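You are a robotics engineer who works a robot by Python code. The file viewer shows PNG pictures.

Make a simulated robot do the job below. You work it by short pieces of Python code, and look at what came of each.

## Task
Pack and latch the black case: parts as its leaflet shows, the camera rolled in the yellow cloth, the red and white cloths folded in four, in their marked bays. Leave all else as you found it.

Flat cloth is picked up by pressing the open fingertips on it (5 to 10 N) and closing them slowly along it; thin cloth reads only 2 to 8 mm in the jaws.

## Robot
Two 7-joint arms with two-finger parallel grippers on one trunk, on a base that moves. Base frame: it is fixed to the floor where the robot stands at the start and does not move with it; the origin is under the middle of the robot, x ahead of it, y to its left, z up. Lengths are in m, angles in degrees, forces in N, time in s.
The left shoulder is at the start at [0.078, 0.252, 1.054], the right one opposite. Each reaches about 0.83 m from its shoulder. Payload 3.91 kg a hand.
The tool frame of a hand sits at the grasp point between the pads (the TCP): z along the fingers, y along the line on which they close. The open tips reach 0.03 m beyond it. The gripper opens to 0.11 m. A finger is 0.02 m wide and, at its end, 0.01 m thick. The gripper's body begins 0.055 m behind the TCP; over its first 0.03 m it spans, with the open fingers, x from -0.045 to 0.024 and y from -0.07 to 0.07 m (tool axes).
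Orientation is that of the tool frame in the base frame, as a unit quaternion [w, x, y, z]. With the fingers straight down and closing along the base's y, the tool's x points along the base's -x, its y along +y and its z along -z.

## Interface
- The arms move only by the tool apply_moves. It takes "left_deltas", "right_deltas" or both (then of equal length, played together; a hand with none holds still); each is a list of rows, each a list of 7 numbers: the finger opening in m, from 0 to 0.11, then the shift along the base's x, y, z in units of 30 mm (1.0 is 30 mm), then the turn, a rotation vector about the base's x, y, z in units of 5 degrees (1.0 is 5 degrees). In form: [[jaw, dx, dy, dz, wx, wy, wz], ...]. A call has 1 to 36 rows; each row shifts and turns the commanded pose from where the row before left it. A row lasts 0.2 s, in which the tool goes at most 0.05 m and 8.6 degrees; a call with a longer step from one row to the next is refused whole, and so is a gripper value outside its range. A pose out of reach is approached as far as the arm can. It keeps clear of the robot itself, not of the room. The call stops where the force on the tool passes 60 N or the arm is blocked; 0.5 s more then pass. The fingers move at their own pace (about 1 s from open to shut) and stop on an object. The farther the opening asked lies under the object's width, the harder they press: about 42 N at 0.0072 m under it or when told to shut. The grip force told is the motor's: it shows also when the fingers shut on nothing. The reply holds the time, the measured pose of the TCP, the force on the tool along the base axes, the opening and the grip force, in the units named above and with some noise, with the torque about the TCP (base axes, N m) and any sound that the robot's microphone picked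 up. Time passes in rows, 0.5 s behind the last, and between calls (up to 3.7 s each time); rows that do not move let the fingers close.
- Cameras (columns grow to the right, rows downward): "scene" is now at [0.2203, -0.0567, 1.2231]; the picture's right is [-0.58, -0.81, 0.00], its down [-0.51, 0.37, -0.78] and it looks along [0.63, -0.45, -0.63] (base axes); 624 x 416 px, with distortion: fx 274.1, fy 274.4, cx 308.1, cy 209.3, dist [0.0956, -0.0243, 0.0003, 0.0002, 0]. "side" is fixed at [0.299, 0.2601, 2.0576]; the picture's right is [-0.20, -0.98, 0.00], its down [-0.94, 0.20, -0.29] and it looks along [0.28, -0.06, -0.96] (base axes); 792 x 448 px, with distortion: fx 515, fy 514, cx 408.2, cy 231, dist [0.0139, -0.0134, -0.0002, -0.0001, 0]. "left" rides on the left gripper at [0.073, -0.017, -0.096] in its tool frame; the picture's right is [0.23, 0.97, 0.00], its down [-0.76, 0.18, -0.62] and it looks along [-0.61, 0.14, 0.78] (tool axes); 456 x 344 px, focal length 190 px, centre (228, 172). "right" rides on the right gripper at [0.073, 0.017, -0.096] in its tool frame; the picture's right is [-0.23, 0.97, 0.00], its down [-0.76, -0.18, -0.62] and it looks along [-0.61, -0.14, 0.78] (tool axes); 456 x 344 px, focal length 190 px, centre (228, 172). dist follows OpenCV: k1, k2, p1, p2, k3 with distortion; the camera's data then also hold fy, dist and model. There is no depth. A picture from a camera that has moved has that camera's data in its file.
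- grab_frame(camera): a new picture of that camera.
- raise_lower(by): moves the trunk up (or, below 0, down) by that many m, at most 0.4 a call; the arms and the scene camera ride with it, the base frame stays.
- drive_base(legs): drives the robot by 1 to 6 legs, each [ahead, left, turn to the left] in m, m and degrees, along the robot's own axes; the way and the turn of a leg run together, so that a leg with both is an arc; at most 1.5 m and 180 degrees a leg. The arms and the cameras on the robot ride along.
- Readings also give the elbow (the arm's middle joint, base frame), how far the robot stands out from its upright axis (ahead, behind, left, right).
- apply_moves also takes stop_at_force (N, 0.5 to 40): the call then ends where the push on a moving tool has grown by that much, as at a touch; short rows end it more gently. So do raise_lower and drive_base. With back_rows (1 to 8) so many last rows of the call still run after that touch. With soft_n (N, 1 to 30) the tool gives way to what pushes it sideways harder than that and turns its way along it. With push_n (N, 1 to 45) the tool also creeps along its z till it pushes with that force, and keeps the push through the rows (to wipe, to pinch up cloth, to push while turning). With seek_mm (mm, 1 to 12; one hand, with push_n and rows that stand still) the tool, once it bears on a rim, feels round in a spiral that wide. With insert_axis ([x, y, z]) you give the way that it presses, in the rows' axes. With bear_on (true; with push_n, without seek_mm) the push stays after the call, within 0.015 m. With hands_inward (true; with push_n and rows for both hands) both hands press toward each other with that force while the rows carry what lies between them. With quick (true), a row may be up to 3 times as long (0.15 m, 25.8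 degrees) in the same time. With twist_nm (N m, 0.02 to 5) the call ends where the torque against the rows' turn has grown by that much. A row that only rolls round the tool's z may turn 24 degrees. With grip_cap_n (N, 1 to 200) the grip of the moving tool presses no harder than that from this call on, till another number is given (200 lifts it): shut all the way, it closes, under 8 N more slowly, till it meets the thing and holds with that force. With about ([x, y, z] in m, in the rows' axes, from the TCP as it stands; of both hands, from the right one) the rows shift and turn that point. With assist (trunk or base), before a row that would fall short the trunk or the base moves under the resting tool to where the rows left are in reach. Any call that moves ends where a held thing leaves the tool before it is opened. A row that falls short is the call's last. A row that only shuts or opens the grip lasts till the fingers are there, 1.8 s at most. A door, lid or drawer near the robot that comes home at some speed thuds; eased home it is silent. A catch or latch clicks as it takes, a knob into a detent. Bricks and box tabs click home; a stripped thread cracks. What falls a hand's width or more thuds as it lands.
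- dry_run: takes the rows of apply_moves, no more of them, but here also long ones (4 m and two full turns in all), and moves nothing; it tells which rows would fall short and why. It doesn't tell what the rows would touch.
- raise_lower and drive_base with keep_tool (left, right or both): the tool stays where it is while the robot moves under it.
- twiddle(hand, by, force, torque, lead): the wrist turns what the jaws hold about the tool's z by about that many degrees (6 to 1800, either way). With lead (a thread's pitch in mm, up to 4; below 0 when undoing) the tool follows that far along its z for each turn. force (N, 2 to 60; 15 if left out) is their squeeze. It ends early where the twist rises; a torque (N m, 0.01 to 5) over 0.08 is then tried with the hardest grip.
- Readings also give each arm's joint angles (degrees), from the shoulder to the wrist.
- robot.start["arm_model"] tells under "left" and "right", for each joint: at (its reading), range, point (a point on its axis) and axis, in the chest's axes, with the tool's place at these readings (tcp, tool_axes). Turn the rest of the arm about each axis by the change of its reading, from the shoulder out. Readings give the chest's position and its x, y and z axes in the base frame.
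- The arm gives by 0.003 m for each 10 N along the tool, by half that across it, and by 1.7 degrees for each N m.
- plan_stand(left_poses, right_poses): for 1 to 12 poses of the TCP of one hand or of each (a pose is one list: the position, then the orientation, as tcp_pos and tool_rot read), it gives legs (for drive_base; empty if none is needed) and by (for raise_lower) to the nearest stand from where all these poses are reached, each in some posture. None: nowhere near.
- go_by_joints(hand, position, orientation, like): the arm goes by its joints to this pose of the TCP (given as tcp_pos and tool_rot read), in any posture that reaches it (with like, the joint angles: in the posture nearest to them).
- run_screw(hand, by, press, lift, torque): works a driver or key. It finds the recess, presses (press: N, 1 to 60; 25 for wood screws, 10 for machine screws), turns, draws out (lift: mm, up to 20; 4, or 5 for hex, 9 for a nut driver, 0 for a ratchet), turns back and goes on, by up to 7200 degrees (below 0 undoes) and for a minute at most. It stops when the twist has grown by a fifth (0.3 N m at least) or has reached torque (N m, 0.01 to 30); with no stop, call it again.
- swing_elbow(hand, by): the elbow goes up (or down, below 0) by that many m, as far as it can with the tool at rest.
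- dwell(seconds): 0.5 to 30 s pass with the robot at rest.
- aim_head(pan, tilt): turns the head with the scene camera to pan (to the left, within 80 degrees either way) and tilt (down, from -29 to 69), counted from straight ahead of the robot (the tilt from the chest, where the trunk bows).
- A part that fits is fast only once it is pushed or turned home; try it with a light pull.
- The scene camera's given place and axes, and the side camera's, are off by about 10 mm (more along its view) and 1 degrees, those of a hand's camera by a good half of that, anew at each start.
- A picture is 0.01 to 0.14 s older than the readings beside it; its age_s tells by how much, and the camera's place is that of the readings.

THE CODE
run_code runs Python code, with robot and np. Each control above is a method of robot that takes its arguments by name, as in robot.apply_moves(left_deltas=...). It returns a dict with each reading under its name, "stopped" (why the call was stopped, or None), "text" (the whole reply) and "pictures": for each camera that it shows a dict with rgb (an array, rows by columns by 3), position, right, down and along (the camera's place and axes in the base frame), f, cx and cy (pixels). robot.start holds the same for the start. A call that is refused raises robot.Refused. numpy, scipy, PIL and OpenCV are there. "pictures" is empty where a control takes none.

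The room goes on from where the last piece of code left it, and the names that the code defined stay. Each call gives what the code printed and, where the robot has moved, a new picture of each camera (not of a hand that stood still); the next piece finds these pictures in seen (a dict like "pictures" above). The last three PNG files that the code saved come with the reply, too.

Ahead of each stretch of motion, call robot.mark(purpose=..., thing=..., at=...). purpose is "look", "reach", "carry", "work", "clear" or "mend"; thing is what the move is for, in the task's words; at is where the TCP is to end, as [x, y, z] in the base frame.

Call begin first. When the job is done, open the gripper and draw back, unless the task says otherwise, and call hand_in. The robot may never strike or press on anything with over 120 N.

Request:
begin()

```text
The code runs in /workdir/runs/start0.
clock: 0.0
left_tcp_pos: [0.4302, -0.0448, 1.0919]
left_tool_rot: [0.001, -0.002, 1.0, -0.001]
left_ft_force: [0.0, 0.0, 0.0]
left_ft_torque: [0.0, 0.0, 0.0]
left_opening: 0.1101
left_grip_force: 0.1
left_joint angles: [152.9, 5.1, -86.4, 84.8, 119.6, -98.1, 83.0]
left_elbow: [0.3661, 0.2519, 1.223]
right_tcp_pos: [0.3201, -0.4032, 1.0725]
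right_tool_rot: [-0.004, -0.002, 1.0, 0.0]
right_ft_force: [0.0, 0.0, 0.0]
right_ft_torque: [0.0, 0.0, 0.0]
right_opening: 0.1101
right_grip_force: 0.1
right_joint angles: [52.4, 116.3, 6.8, 123.9, 126.7, -97.7, 33.1]
right_elbow: [0.0562, -0.549, 1.206]
trunk travel left (down, up): [-0.316, 0.198]
robot x, y, heading: [0.0001, -0.0013, -0.3]
stands out: [0.48, 0.31, 0.32, 0.63]
chest position: [0.0614, 0.0, 1.0645]
chest axes: [[0.841, 0.0, -0.541], [0.0, 1.0, 0.0], [0.541, 0.0, 0.841]]
head pan, tilt: [-35.6, 39.0]
at 0 s; pictures: scene, right, left, side
```

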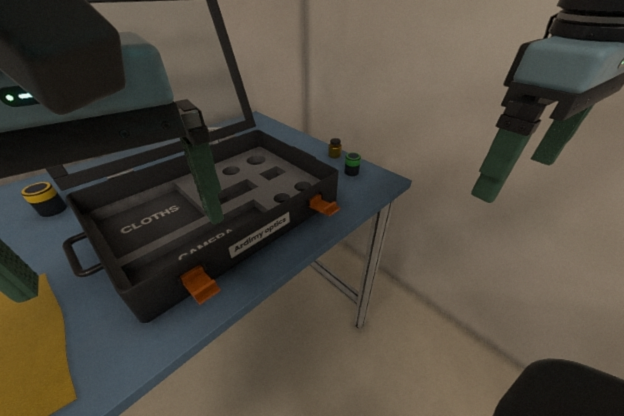

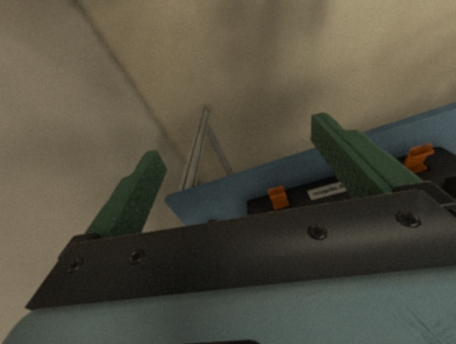

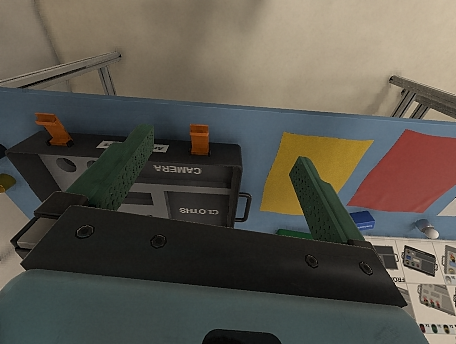

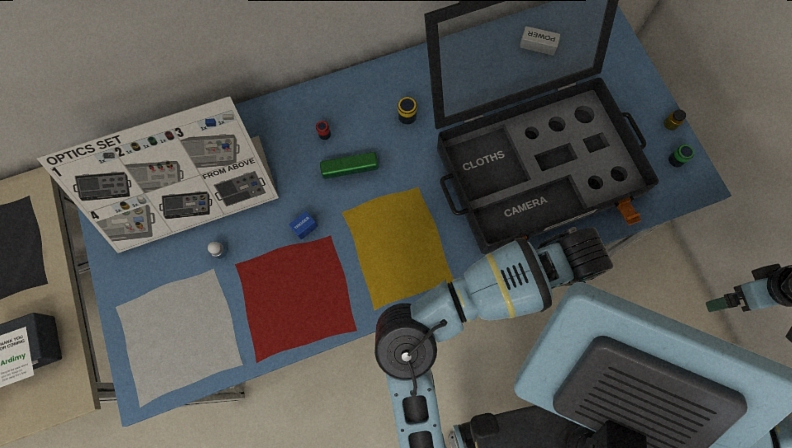

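```python
from PIL import Image
import cv2, json
S=robot.start
print({k:v for k,v in S.items() if k not in('pictures','text')})
for k,p in S['pictures'].items():
    print(k,{a:b for a,b in p.items() if a!='rgb'}, p['rgb'].shape)
def save(p,name,box=None,s=3):
    a=p['rgb'] if isinstance(p,dict) else p
    im=Image.fromarray(np.asarray(a).astype(np.uint8))
    if box: im=im.crop(box)
    im=im.resize((int(im.width*s),int(im.height*s)),Image.LANCZOS)
    im.save(name)
save(S['pictures']['side'],'a.png',(20,80,300,270),5)
save(S['pictures']['side'],'b.png',(400,0,740,270),4)
save(S['pictures']['side'],'c.png',None,2)
```

```text
{'stopped': None, 'clock': 0.0, 'left_tcp_pos': [0.4302, -0.0448, 1.0919], 'left_tool_rot': [0.001, -0.002, 1.0, -0.001], 'left_ft_force': [0.0, 0.0, 0.0], 'left_ft_torque': [0.0, 0.0, 0.0], 'left_opening': 0.1101, 'left_grip_force': 0.1, 'left_joint angles': [152.9, 5.1, -86.4, 84.8, 119.6, -98.1, 83.0], 'left_elbow': [0.3661, 0.2519, 1.223], 'right_tcp_pos': [0.3201, -0.4032, 1.0725], 'right_tool_rot': [-0.004, -0.002, 1.0, 0.0], 'right_ft_force': [0.0, 0.0, 0.0], 'right_ft_torque': [0.0, 0.0, 0.0], 'right_opening': 0.1101, 'right_grip_force': 0.1, 'right_joint angles': [52.4, 116.3, 6.8, 123.9, 126.7, -97.7, 33.1], 'right_elbow': [0.0562, -0.549, 1.206], 'trunk travel left (down, up)': [-0.316, 0.198], 'robot x, y, heading': [0.0001, -0.0013, -0.3], 'stands out': [0.48, 0.31, 0.32, 0.63], 'chest position': [0.0614, 0.0, 1.0645], 'chest axes': [[0.841, 0.0, -0.541], [0.0, 1.0, 0.0], [0.541, 0.0, 0.841]], 'head pan, tilt': [-35.6, 39.0], 'arm_model': {'left': {'at': [152.92, 5.13, -86.43, 84.79, 119.56, -98.11, 83.01], 'range': [[-66.0, 170.0], [-23.0, 147.0], [-147.0, 147.0], [2.0, 144.0], [-164.0, 164.0], [-115.0, 115.0], [-172.0, 172.0]], 'point':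 [[0.02, 0.182, 0.0], [0.02, 0.252, 0.0], [0.0653, 0.2609, 0.0885], [0.1705, 0.2519, 0.2984], [0.1866, 0.1608, 0.343], [0.1922, -0.0443, 0.3823], [0.222, -0.0444, 0.3361]], 'axis': [[0.0, -1.0, 0.0], [-0.8904, 0.0, 0.4553], [-0.4534, -0.0894, -0.8868], [0.8912, -0.062, -0.4494], [-0.0264, 0.9818, -0.188], [-0.8336, -0.1254, -0.538], [-0.5425, 0.0026, 0.84]], 'slides': [False, False, False, False, False, False, False], 'tcp': [0.2953, -0.0448, 0.2227], 'tool_axes': [[-0.84, -0.0038, -0.5425], [-0.0018, 1.0, -0.0043], [0.5425, -0.0026, -0.84]]}, 'right': {'at': [52.41, 116.31, 6.79, 123.9, 126.71, -97.75, 33.07], 'range': [[-66.0, 170.0], [-23.0, 147.0], [-147.0, 147.0], [2.0, 144.0], [-164.0, 164.0], [-115.0, 115.0], [-172.0, 172.0]], 'point': [[0.02, -0.182, 0.0], [0.02, -0.252, 0.0], [-0.0151, -0.3415, 0.027], [-0.0813, -0.5487, 0.1155], [-0.0195, -0.5168, 0.1912], [0.1119, -0.4032, 0.3073], [0.1413, -0.4032, 0.2608]], 'axis': [[0.0, -1.0, 0.0], [-0.61, 0.0, -0.7924], [-0.3513, -0.8964, 0.2704], [-0.7775, 0.4402, 0.4492], [0.6289, 0.5435, 0.556], [0.4642, -0.8361, 0.2922], [0.5332, 0.0004, -0.846]], 'slides': [False, False, False, False, False, False, False], 'tcp': [0.2132, -0.4031, 0.1466], 'tool_axes': [[-0.846, -0.0035, -0.5332], [-0.0032, 1.0, -0.0015], [0.5332, 0.0004, -0.846]]}}}
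scene {'position': array([ 0.2203, -0.0567,  1.2231]), 'right': array([-0.582 , -0.8132,  0.    ]), 'down': array([-0.5123,  0.3667, -0.7766]), 'along': array([ 0.6315, -0.452 , -0.63  ]), 'f': 274.1, 'cx': 308.1, 'cy': 209.3, 'fy': 274.4, 'dist': array([ 0.0956, -0.0243,  0.0003,  0.0002,  0.    ]), 'model': 'radial', 'age_s': 0.026} (416, 624, 3)
right {'position': array([ 0.2492, -0.3879,  1.169 ]), 'right': array([ 0.2241,  0.9745, -0.0013]), 'down': array([ 0.7691, -0.176 ,  0.6145]), 'along': array([ 0.5986, -0.1387, -0.789 ]), 'f': 190.5, 'cx': 228.0, 'cy': 172.0, 'age_s': 0.047} (344, 456, 3)
left {'position': array([ 0.3574, -0.0615,  1.1884]), 'right': array([-0.2305,  0.9731, -0.0018]), 'down': array([0.761 , 0.1814, 0.6229]), 'along': array([ 0.6065,  0.1423, -0.7823]), 'f': 190.5, 'cx': 228.0, 'cy': 172.0, 'age_s': 0.041} (344, 456, 3)
side {'position': array([0.299 , 0.2601, 2.0576]), 'right': array([-0.2037, -0.979 ,  0.    ]), 'down': array([-0.9383,  0.1952, -0.2853]), 'along': array([ 0.2793, -0.0581, -0.9584]), 'f': 515.0, 'cx': 408.2, 'cy': 231.0, 'fy': 514.0, 'dist': array([ 0.0139, -0.0134, -0.0002, -0.0001,  0.    ]), 'model': 'radial', 'age_s': 0.07} (448, 792, 3)
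at 0 s; pictures: a.png, b.png, c.png
```

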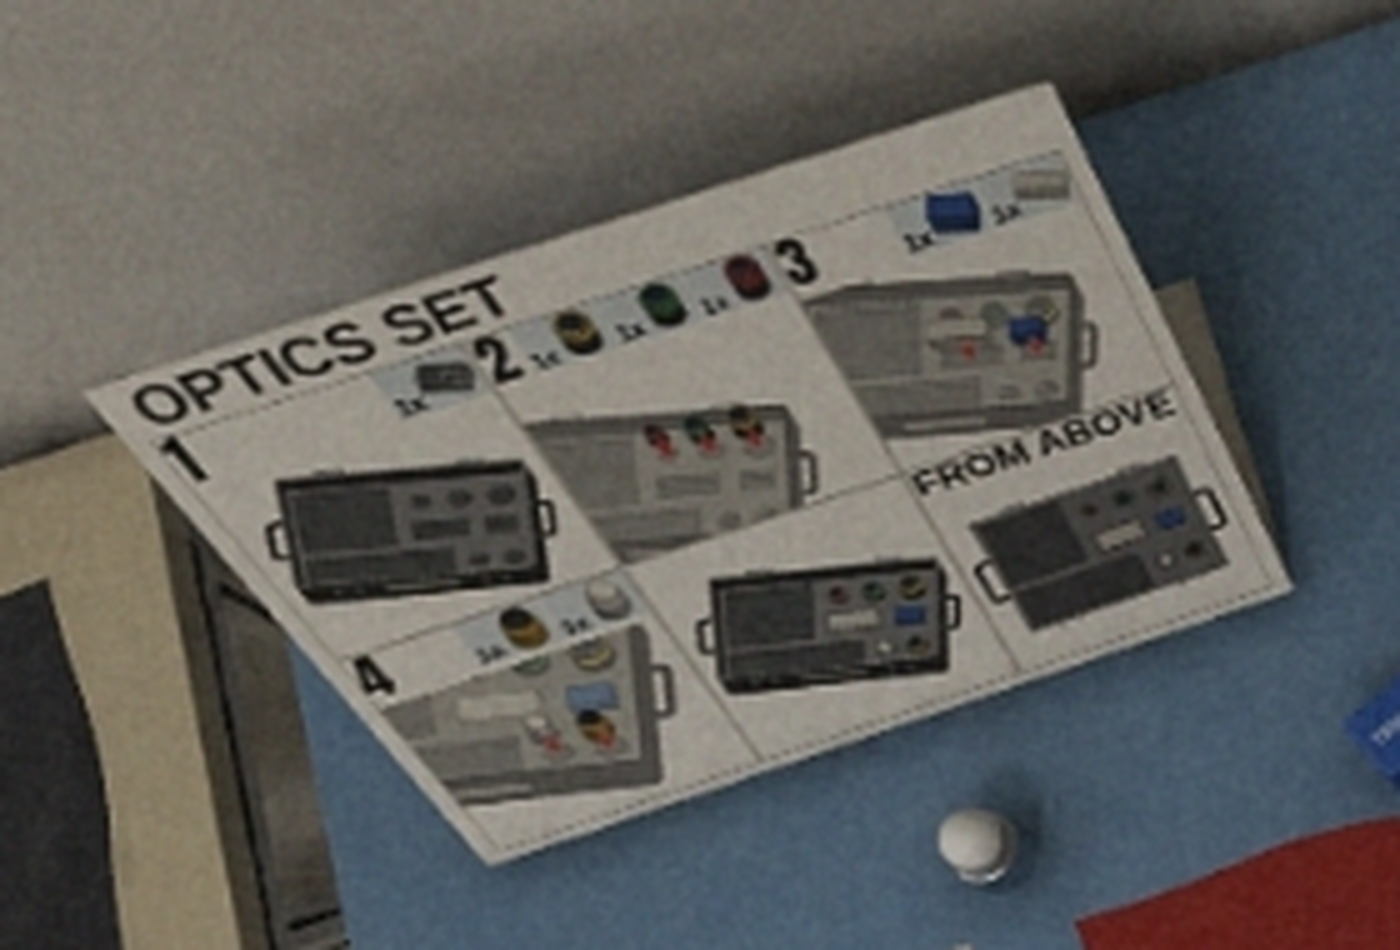

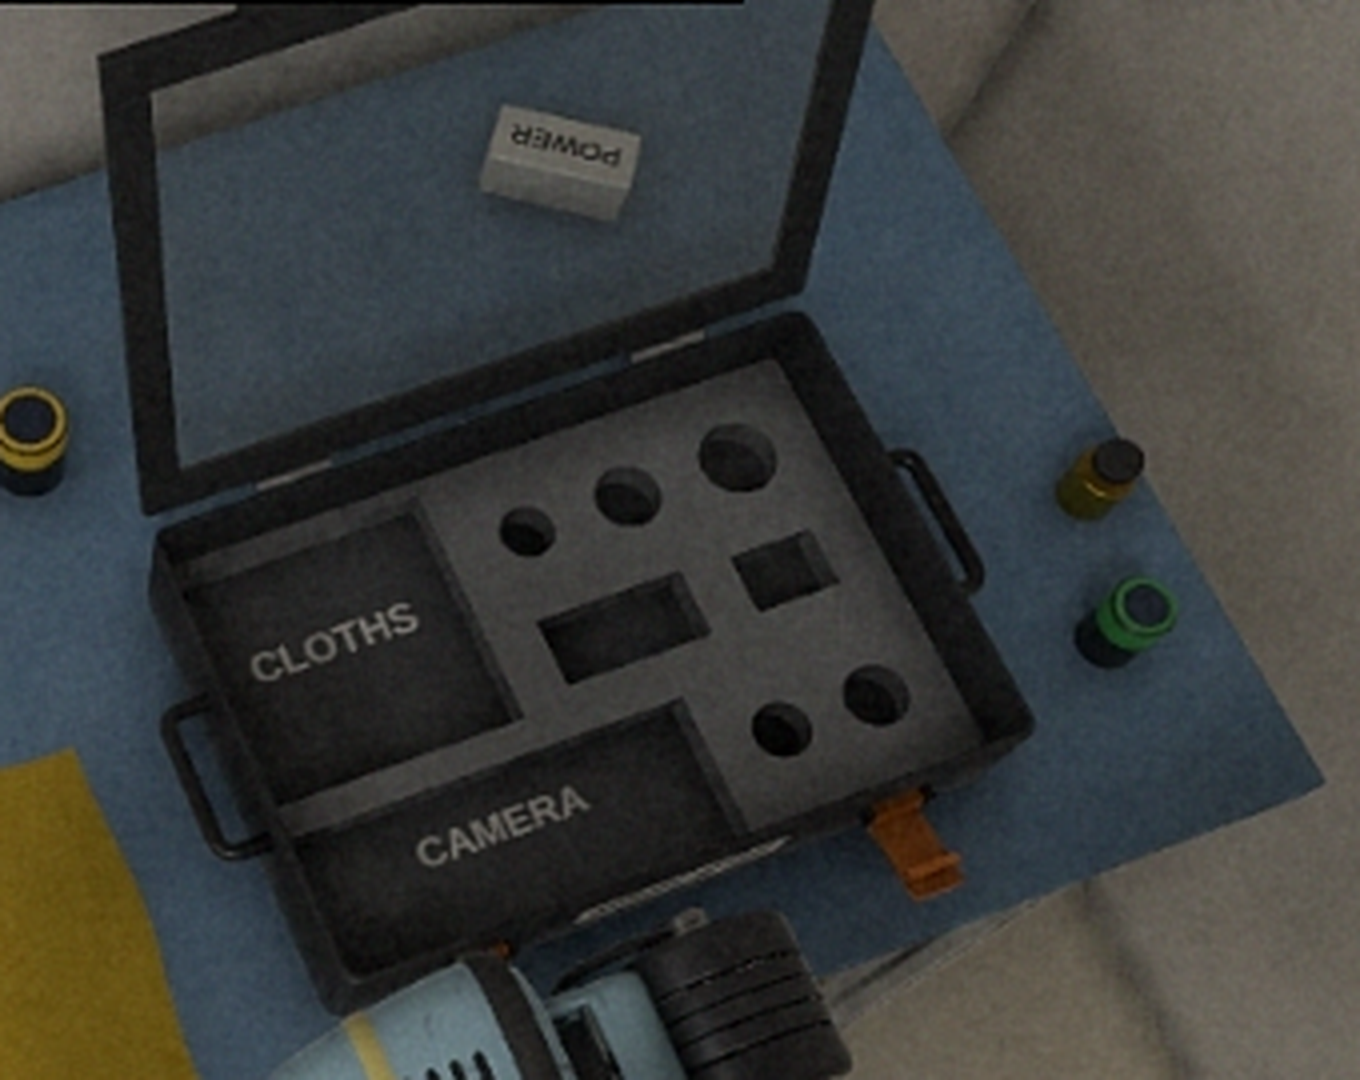

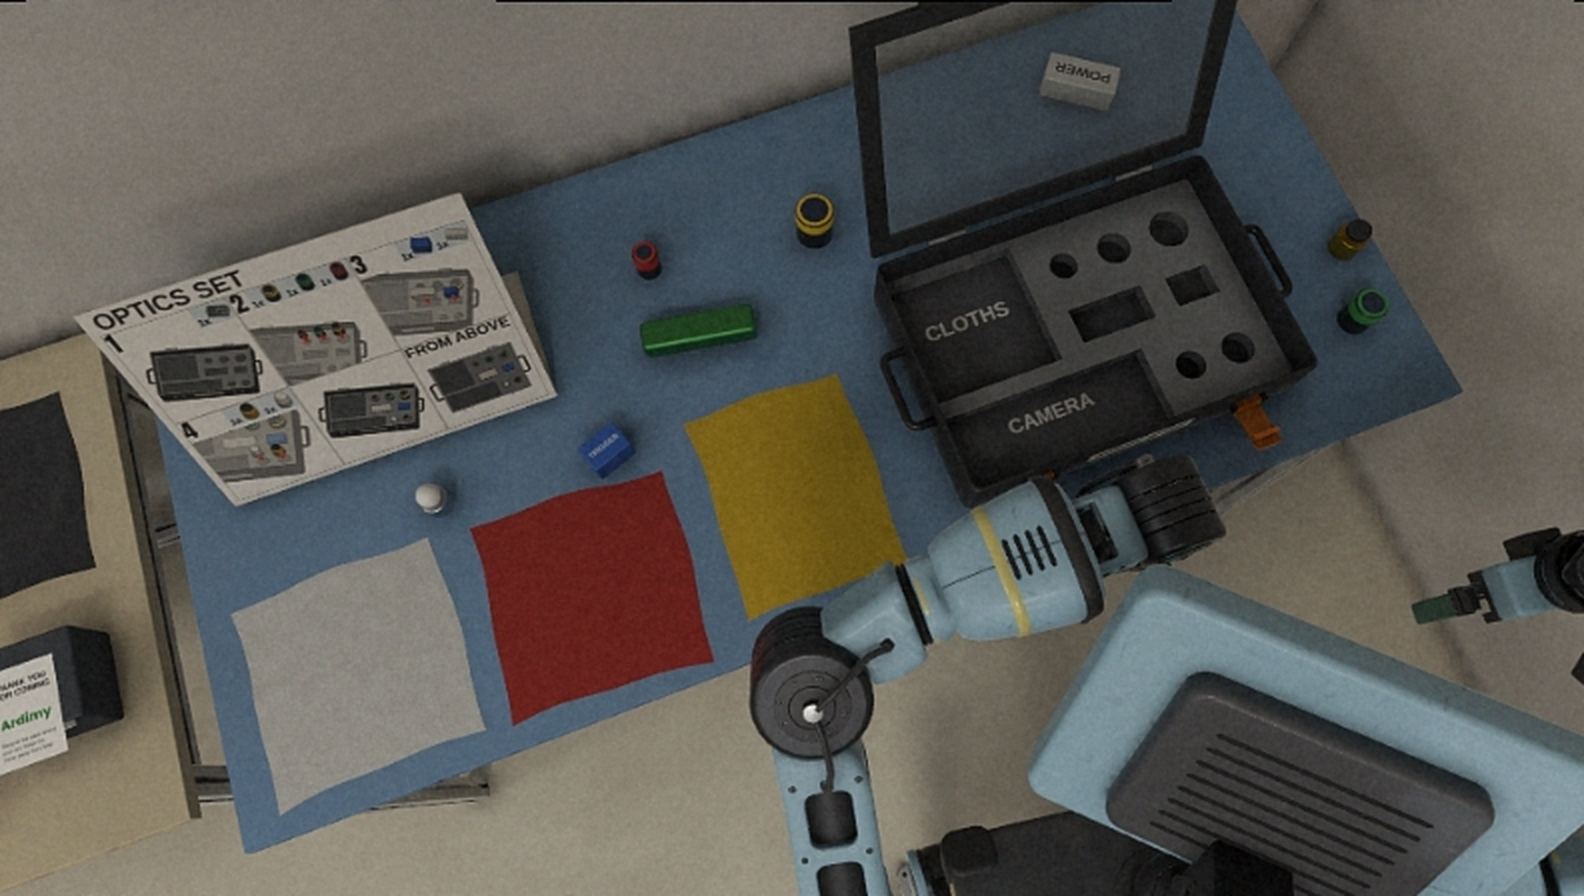

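```python
from scipy.spatial.transform import Rotation as R
def K(p): return np.array([[p['f'],0,p['cx']],[0,p.get('fy',p['f']),p['cy']],[0,0,1.]])
def D(p): return np.array(p.get('dist',np.zeros(5)),float)
def Rc(p): return np.array([p['right'],p['down'],p['along']],float)
def ray(p,uv):
    x=cv2.undistortPointsIter(np.array([[uv]],float),K(p),D(p),None,None,(3,100,1e-9))[0,0]
    d=Rc(p).T@np.array([x[0],x[1],1.]); return np.array(p['position'],float),d/np.linalg.norm(d)
def onz(p,uv,z):
    o,d=ray(p,uv); return o+d*(z-o[2])/d[2]
def proj(p,X):
    X=np.atleast_2d(np.array(X,float)); Xc=(X-p['position'])@Rc(p).T
    uv,_=cv2.projectPoints(Xc,np.zeros(3),np.zeros(3),K(p),D(p)); return uv[:,0,:]
def tri(*obs):
    A=np.zeros((3,3));b=np.zeros(3);rs=[]
    for p,uv in obs:
        o,d=ray(p,uv);M=np.eye(3)-np.outer(d,d);A+=M;b+=M@o;rs.append((o,M))
    X=np.linalg.solve(A,b); return X,[round(float(np.linalg.norm(M@(X-o))),4) for o,M in rs]
def grab(cam,n=8):
    ps=[]
    for i in range(n):
        r=robot.grab_frame(camera=cam); ps.append(r['pictures'][cam])
    p=dict(ps[-1]); p['rgb']=np.mean([q['rgb'].astype(float) for q in ps],0); p['r']=r
    return p
def show(p,name,box=None,s=3,gain=1.0,gam=1.0,grid=None,marks=None):
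    a=np.asarray(p['rgb'] if isinstance(p,dict) else p,float)
    a=np.clip(255*(np.clip(a*gain/255,0,1))**gam,0,255).astype(np.uint8)
    if box is None: box=(0,0,a.shape[1],a.shape[0])
    x0,y0,x1,y1=box
    M=np.array([[s,0,-(x0)*s+ (s-1)/2],[0,s,-(y0)*s+(s-1)/2]],float)
    im=cv2.warpAffine(a,M,(int((x1-x0)*s),int((y1-y0)*s)),flags=cv2.INTER_CUBIC)
    if grid:
        for x in range((x0//grid+1)*grid,x1,grid):
            X=int(round((x-x0)*s+(s-1)/2)); cv2.line(im,(X,0),(X,8),(255,255,0),1); cv2.putText(im,str(x),(X-12,20),0,0.4,(255,255,0),1)
            for y in range((y0//grid+1)*grid,y1,grid):
                Y=int(round((y-y0)*s+(s-1)/2)); cv2.circle(im,(X,Y),1,(0,255,255),-1)
        for y in range((y0//grid+1)*grid,y1,grid):
            Y=int(round((y-y0)*s+(s-1)/2)); cv2.line(im,(0,Y),(8,Y),(255,255,0),1); cv2.putText(im,str(y),(10,Y+4),0,0.4,(255,255,0),1)
    if marks is not None:
        for m in marks:
            X=int(round((m[0]-x0)*s+(s-1)/2));Y=int(round((m[1]-y0)*s+(s-1)/2)); cv2.drawMarker(im,(X,Y),(255,0,255),cv2.MARKER_CROSS,9,1)
    Image.fromarray(im).save(name)
side0=grab('side',12); sc0=grab('scene',12); l0=grab('left',8)
print(side0['r']['clock'])
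show(side0,'a.png',(20,80,300,270),5,gain=1.4)
show(sc0,'b.png',(0,0,440,416),3,gain=1.6,gam=0.8,grid=20)
show(l0,'c.png',None,3.4,gain=1.3,gam=0.9,grid=20)
```

```text
Traceback (most recent call last):
  File "code2", line 44, in <module>
    print(side0['r']['clock'])
          ~~~~~~~~~~^^^^^^^^^
KeyError: 'clock'
at 0 s; pictures: none, as the robot has not moved
```

```python
print(side0['r'].keys(), side0['r']['text'])
show(side0,'a.png',(20,80,300,270),5,gain=1.4)
show(sc0,'b.png',(0,0,440,416),3,gain=1.6,gam=0.8,grid=20)
show(l0,'c.png',None,3.4,gain=1.3,gam=0.9,grid=20)
```

```text
dict_keys(['stopped', 'text', 'taken', 'pictures']) taken
at 0 s; pictures: a.png, b.png, c.png
```

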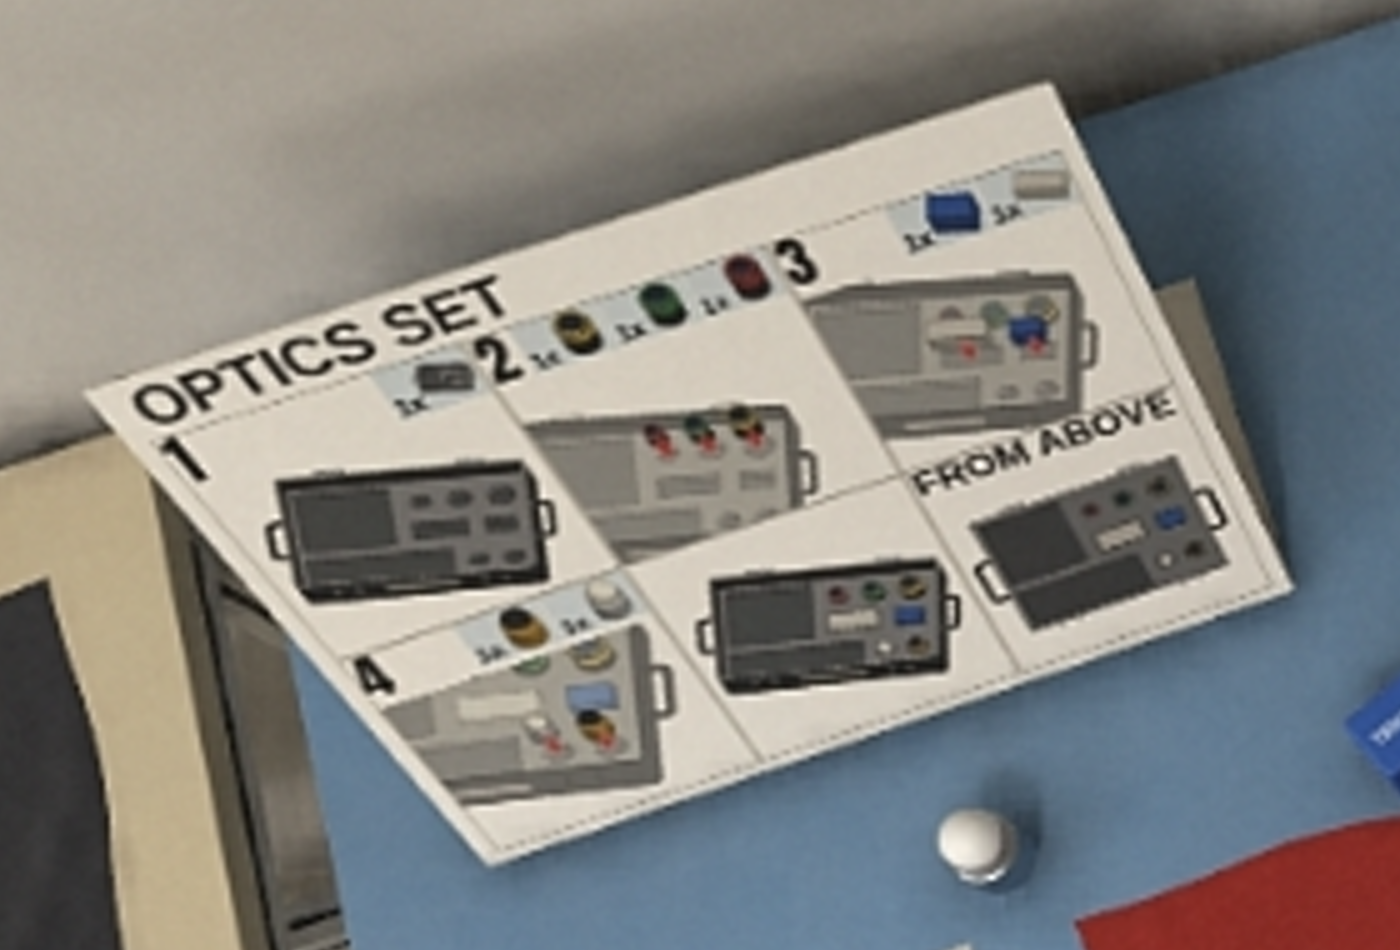

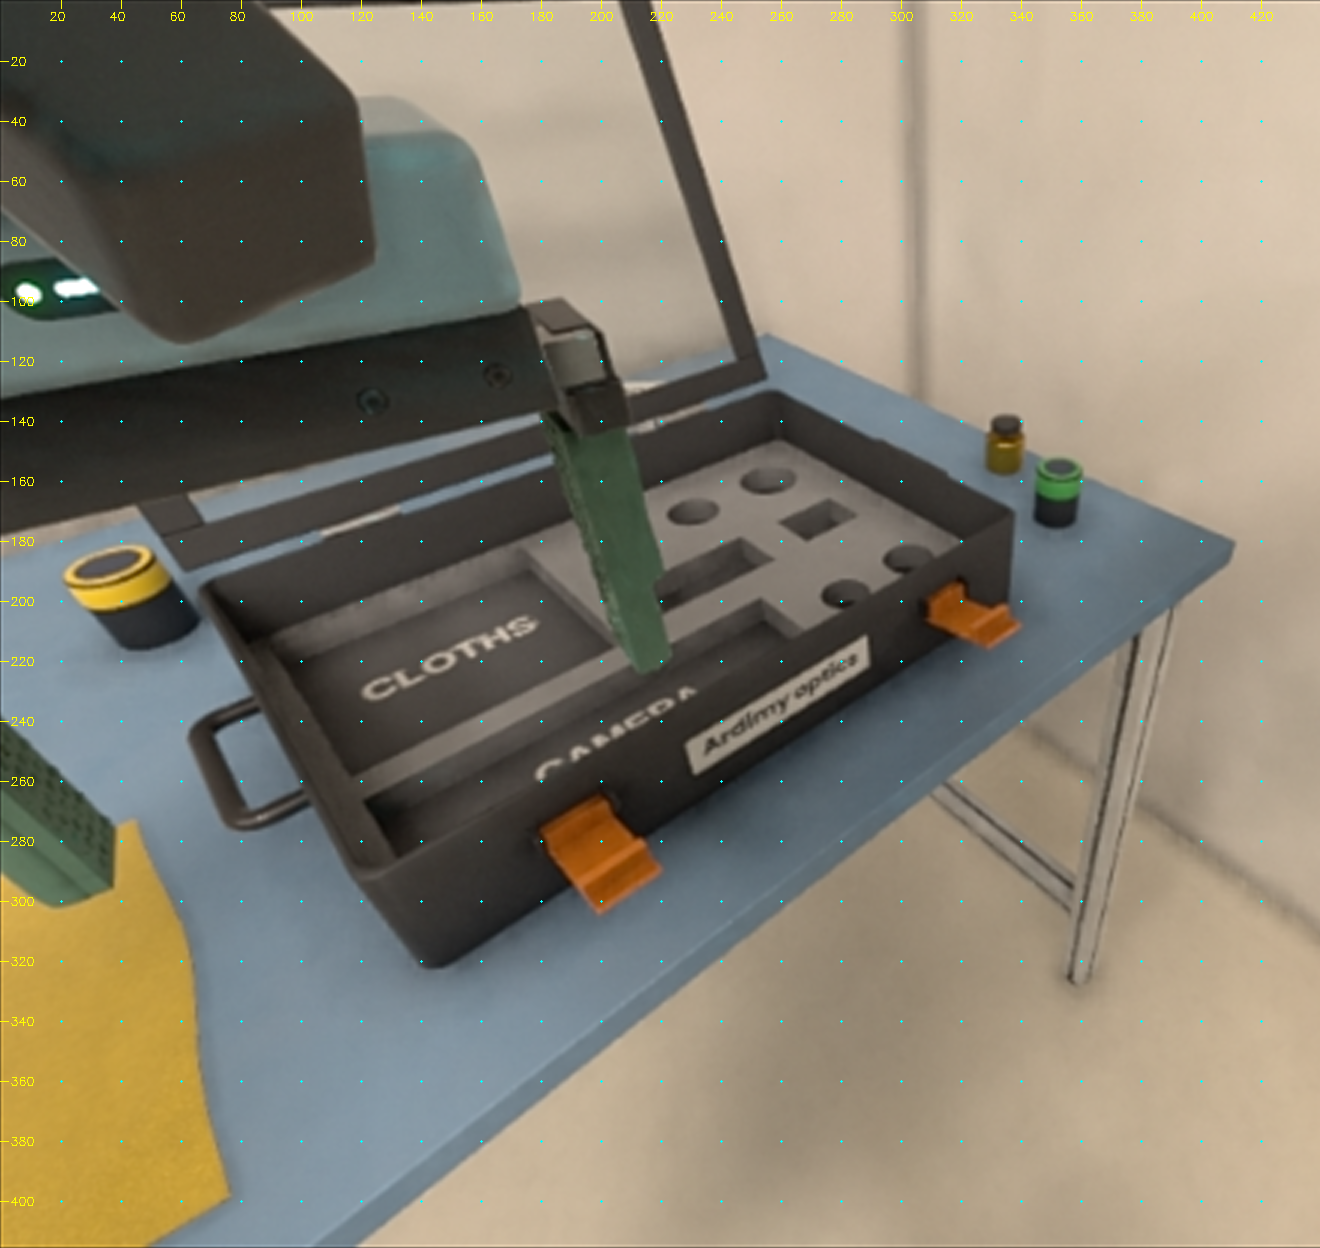

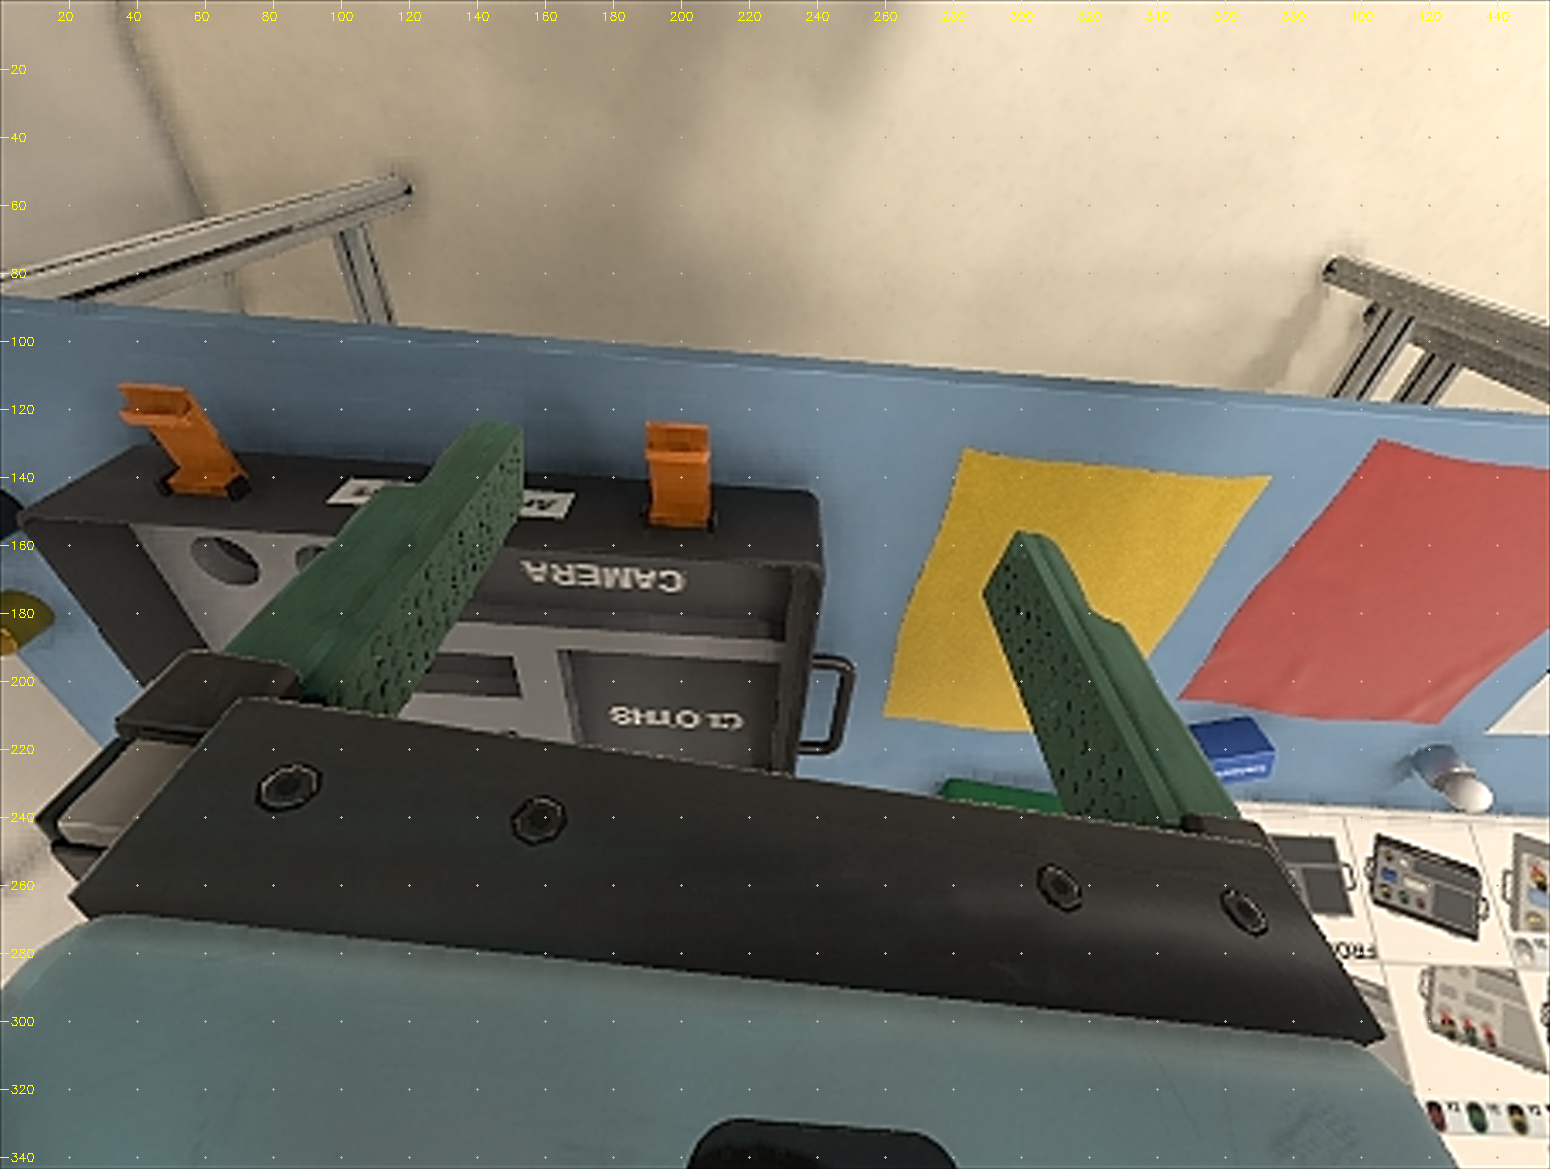

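```python
show(side0,'a.png',(410,0,740,270),4.5,gain=1.8,gam=0.8,grid=20)
show(side0,'b.png',(180,70,470,330),5,gain=1.6,gam=0.85,grid=20)
show(side0,'c.png',(60,220,400,440),4.5,gain=1.6,gam=0.85,grid=20)
```

```text
at 0 s; pictures: a.png, b.png, c.png
```

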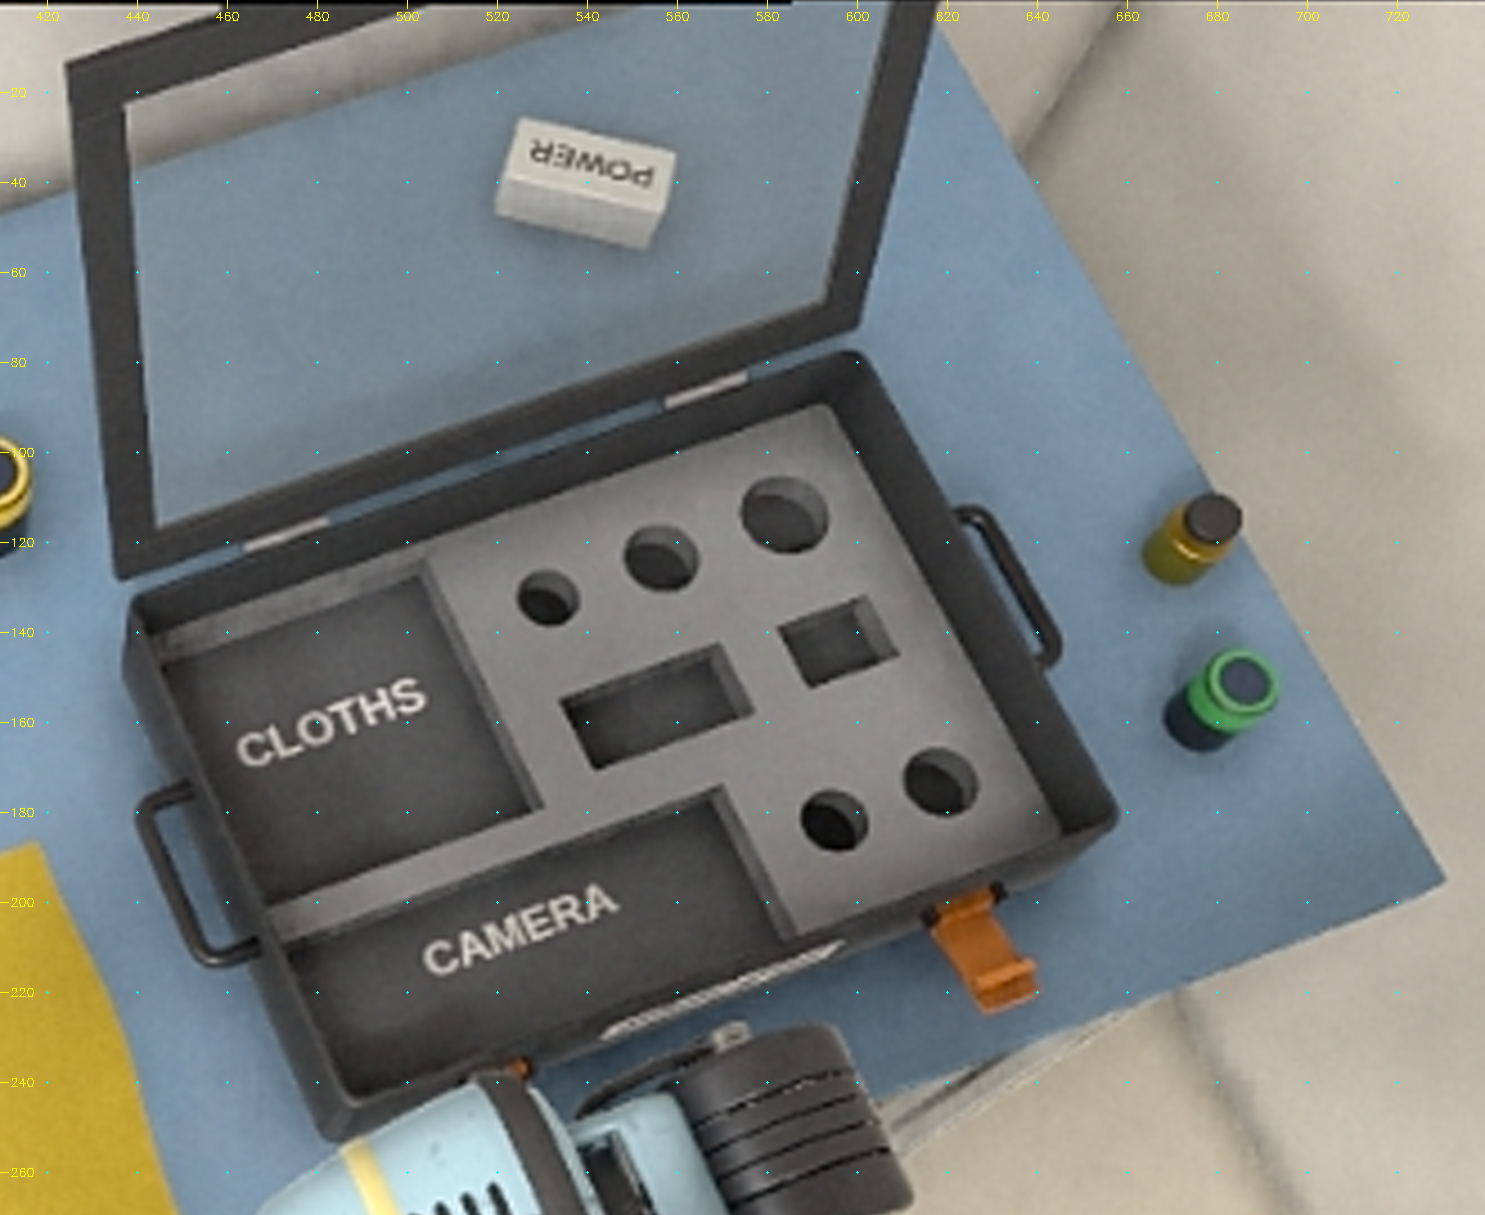

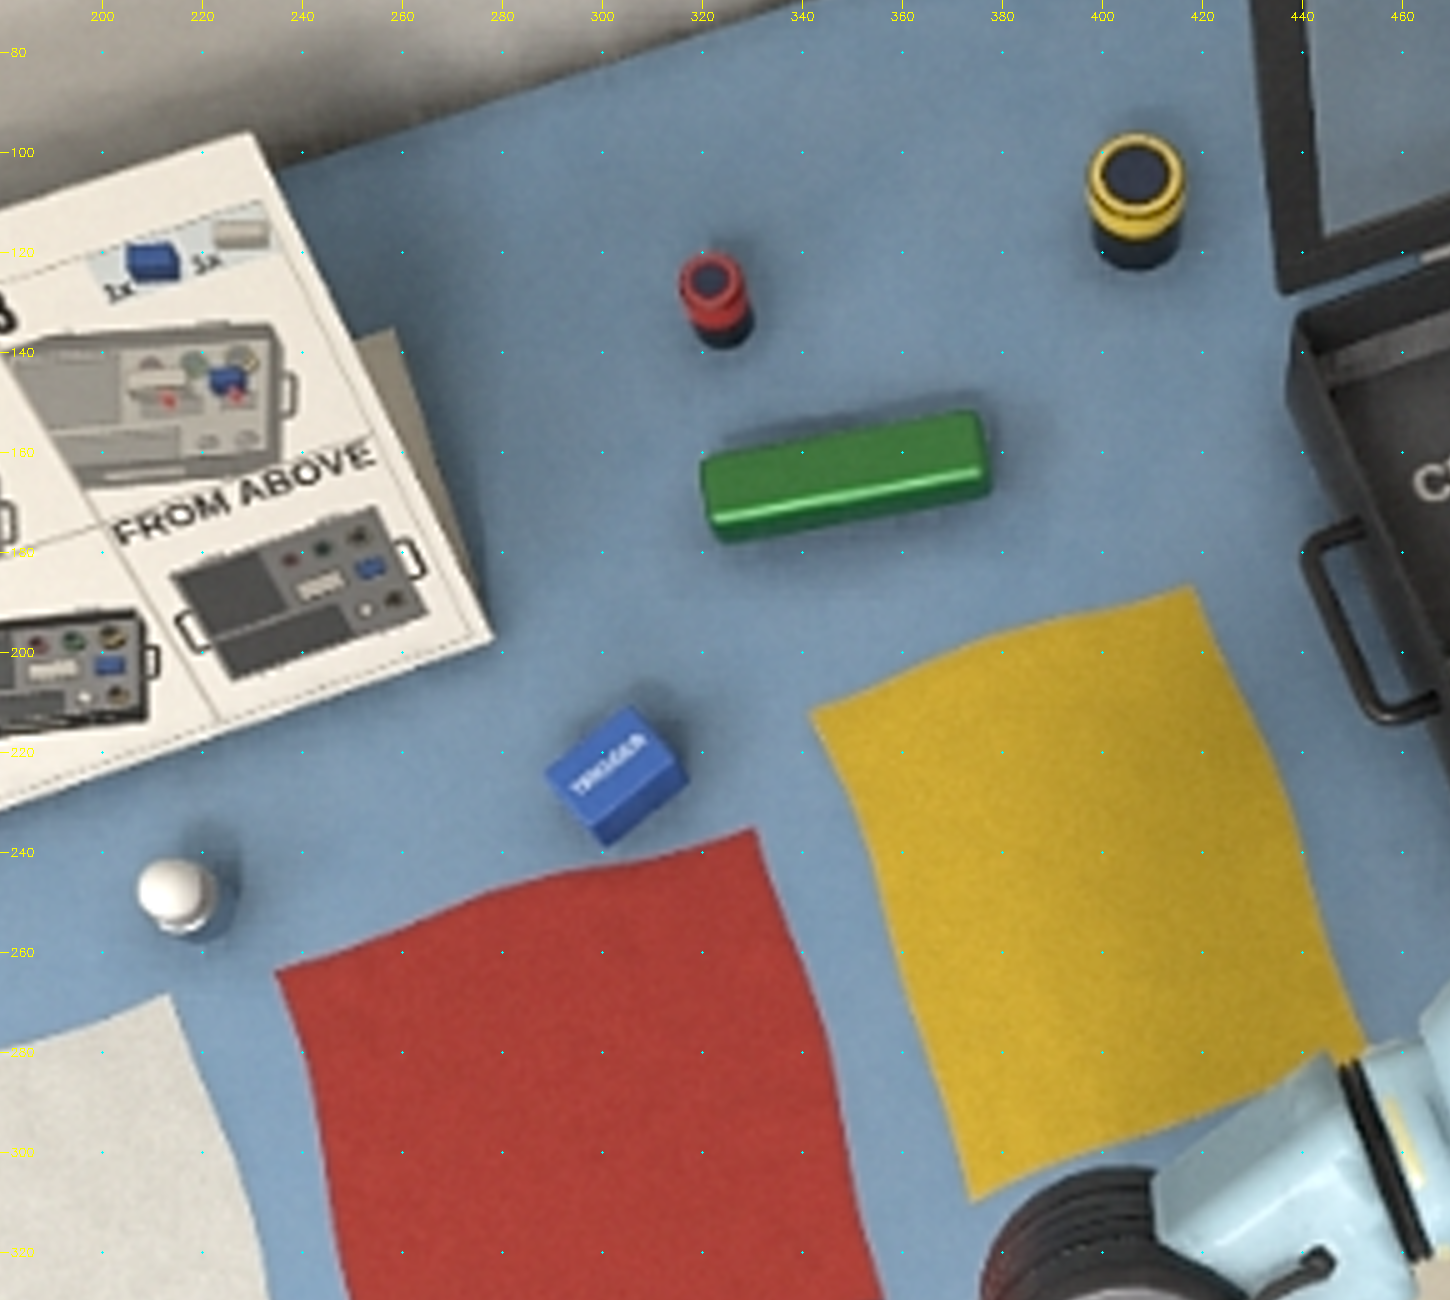

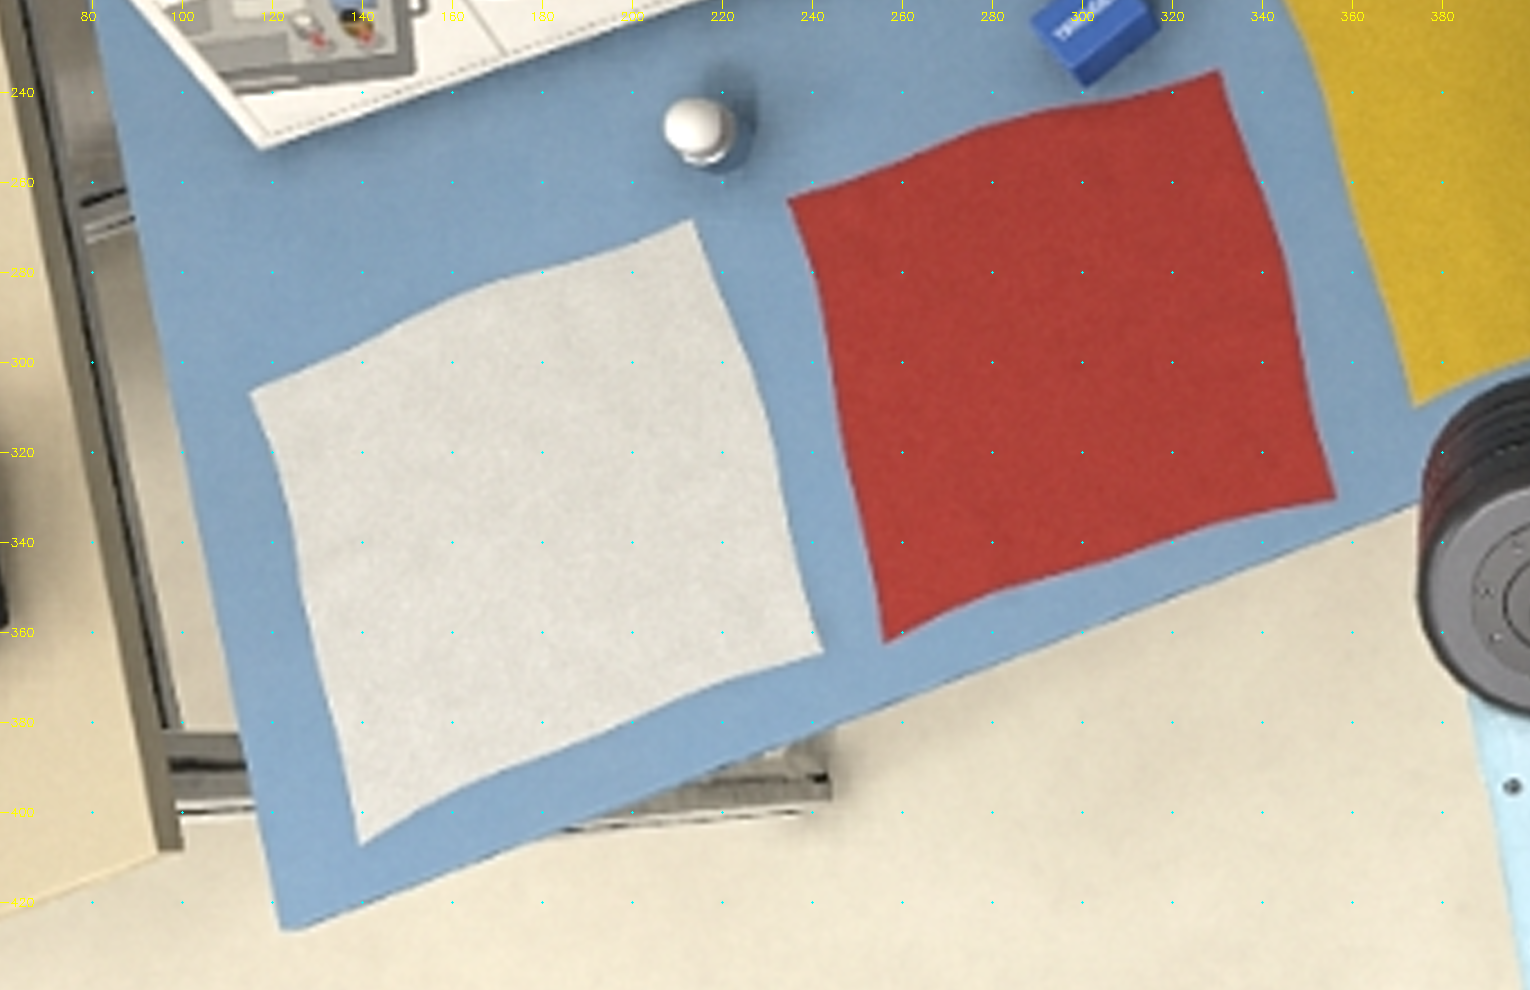

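```python
np.set_printoptions(precision=4,suppress=True,linewidth=160)
def px(box,s): return lambda X,Y:(box[0]+(X-(s-1)/2)/s, box[1]+(Y-(s-1)/2)/s)
A=px((410,0),4.5);B=px((180,70),5);C=px((60,220),4.5);SC=px((0,0),3);L=px((0,0),3.4)
pts={
'tableNR':[(side0,A(1446,881)),(sc0,SC(1235,542))],
'holeY':[(side0,A(785,514)),(sc0,SC(768,480))],
'holeG':[(side0,A(661,557)),(sc0,SC(693,511))],
'holeA':[(side0,A(940,781)),(sc0,SC(908,559)),(l0,L(224,560))],
'ycFR':[(side0,B(1193,586)),(sc0,SC(135,820)),(l0,L(884,716))],
'ycNR':[(sc0,SC(230,1196)),(l0,L(965,448))],
'ycNL':[(side0,B(973,1201)),(l0,L(1271,476))],
'rcFR':[(side0,B(755,827)),(l0,L(1179,697))],
'rcNR':[(side0,C(1336,497)),(l0,L(1380,439))],
'rcFL':[(side0,B(275,970)),(l0,L(1440,723))],
'Gtop':[(side0,A(1242,680)),(sc0,SC(1059,467))],
'Atop':[(side0,A(1213,517)),(sc0,SC(1006,422))],
'Ytop':[(side0,B(1137,175)),(sc0,SC(110,565))],
'Wtop':[(side0,B(170,889)),(l0,L(1474,797))],
'trigFR':[(side0,A(866,596)),(sc0,SC(833,499))],
'trigNL':[(side0,A(810,689)),(sc0,SC(803,541))],
'powFR':[(side0,A(722,642)),(sc0,SC(745,538))],
'camFR':[(side0,A(724,785)),(sc0,SC(763,599))],
'cloFR':[(side0,A(423,548)),(sc0,SC(519,546))],
'cloNR':[(side0,A(545,806)),(l0,L(559,650))],
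'lidBR':[(side0,A(859,327)),(sc0,SC(767,378))],
'lidBL':[(side0,A(117,581)),(sc0,SC(186,570))],
'caseFR':[(side0,A(858,350)),(sc0,SC(775,390))],
'caseNR':[(side0,A(1119,820)),(sc0,SC(1014,513)),(l0,L(18,520))],
'caseFL':[(side0,A(130,598)),(sc0,SC(198,585))],
'caseNL':[(side0,A(330,1112)),(sc0,SC(365,875)),(l0,L(822,565))],
'latchRtip':[(side0,A(983,1012)),(sc0,SC(990,647)),(l0,L(190,388))],
}
for k,o in pts.items():
    X,e=tri(*o); print(k,X,e)
```

```text
tableNR [ 0.5852 -0.6612  0.7993] [0.0067, 0.0067]
holeY [ 0.8778 -0.3398  0.8358] [0.0032, 0.0032]
holeG [ 0.8661 -0.26    0.8352] [0.0026, 0.0026]
holeA [ 0.6997 -0.3758  0.8296] [0.0011, 0.0053, 0.0049]
ycFR [0.7767 0.1355 0.8023] [0.0018, 0.0035, 0.0032]
ycNR [0.534  0.119  0.7589] [0.001, 0.001]
ycNL [0.4858 0.3054 0.8066] [0.0009, 0.0009]
rcFR [0.6933 0.3786 0.8057] [0.0002, 0.0002]
rcNR [0.4471 0.3561 0.8051] [0.001, 0.001]
rcFL [0.667  0.6231 0.8092] [0.0007, 0.0007]
Gtop [ 0.7123 -0.5543  0.8546] [0.0059, 0.0059]
Atop [ 0.8141 -0.5751  0.8544] [0.0063, 0.0063]
Ytop [0.987  0.12   0.8601] [0.0002, 0.0002]
Wtop [0.7046 0.6545 0.8553] [0.0002, 0.0002]
trigFR [ 0.8182 -0.3738  0.8315] [0.0048, 0.0048]
trigNL [ 0.7667 -0.3179  0.8357] [0.0009, 0.0009]
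powFR [ 0.8085 -0.2816  0.8291] [0.0025, 0.0025]
camFR [ 0.7224 -0.256   0.8274] [0.0013, 0.0013]
cloFR [ 0.902  -0.1237  0.8315] [0.0001, 0.0001]
cloNR [ 0.7257 -0.1444  0.8401] [0.0024, 0.0024]
lidBR [ 0.9548 -0.3871  0.8979] [0.0036, 0.0036]
lidBL [0.8877 0.0672 0.8914] [0.0002, 0.0002]
caseFR [ 0.9458 -0.3886  0.888 ] [0.0047, 0.0047]
caseNR [ 0.6422 -0.4364  0.882 ] [0.0021, 0.0071, 0.008]
caseFL [0.8784 0.0631 0.8846] [0.0017, 0.0017]
caseNL [0.5723 0.0196 0.8769] [0.0046, 0.0013, 0.0043]
latchRtip [ 0.5613 -0.3502  0.841 ] [0.0023, 0.0063, 0.0064]
at 0 s; pictures: none, as the robot has not moved
```

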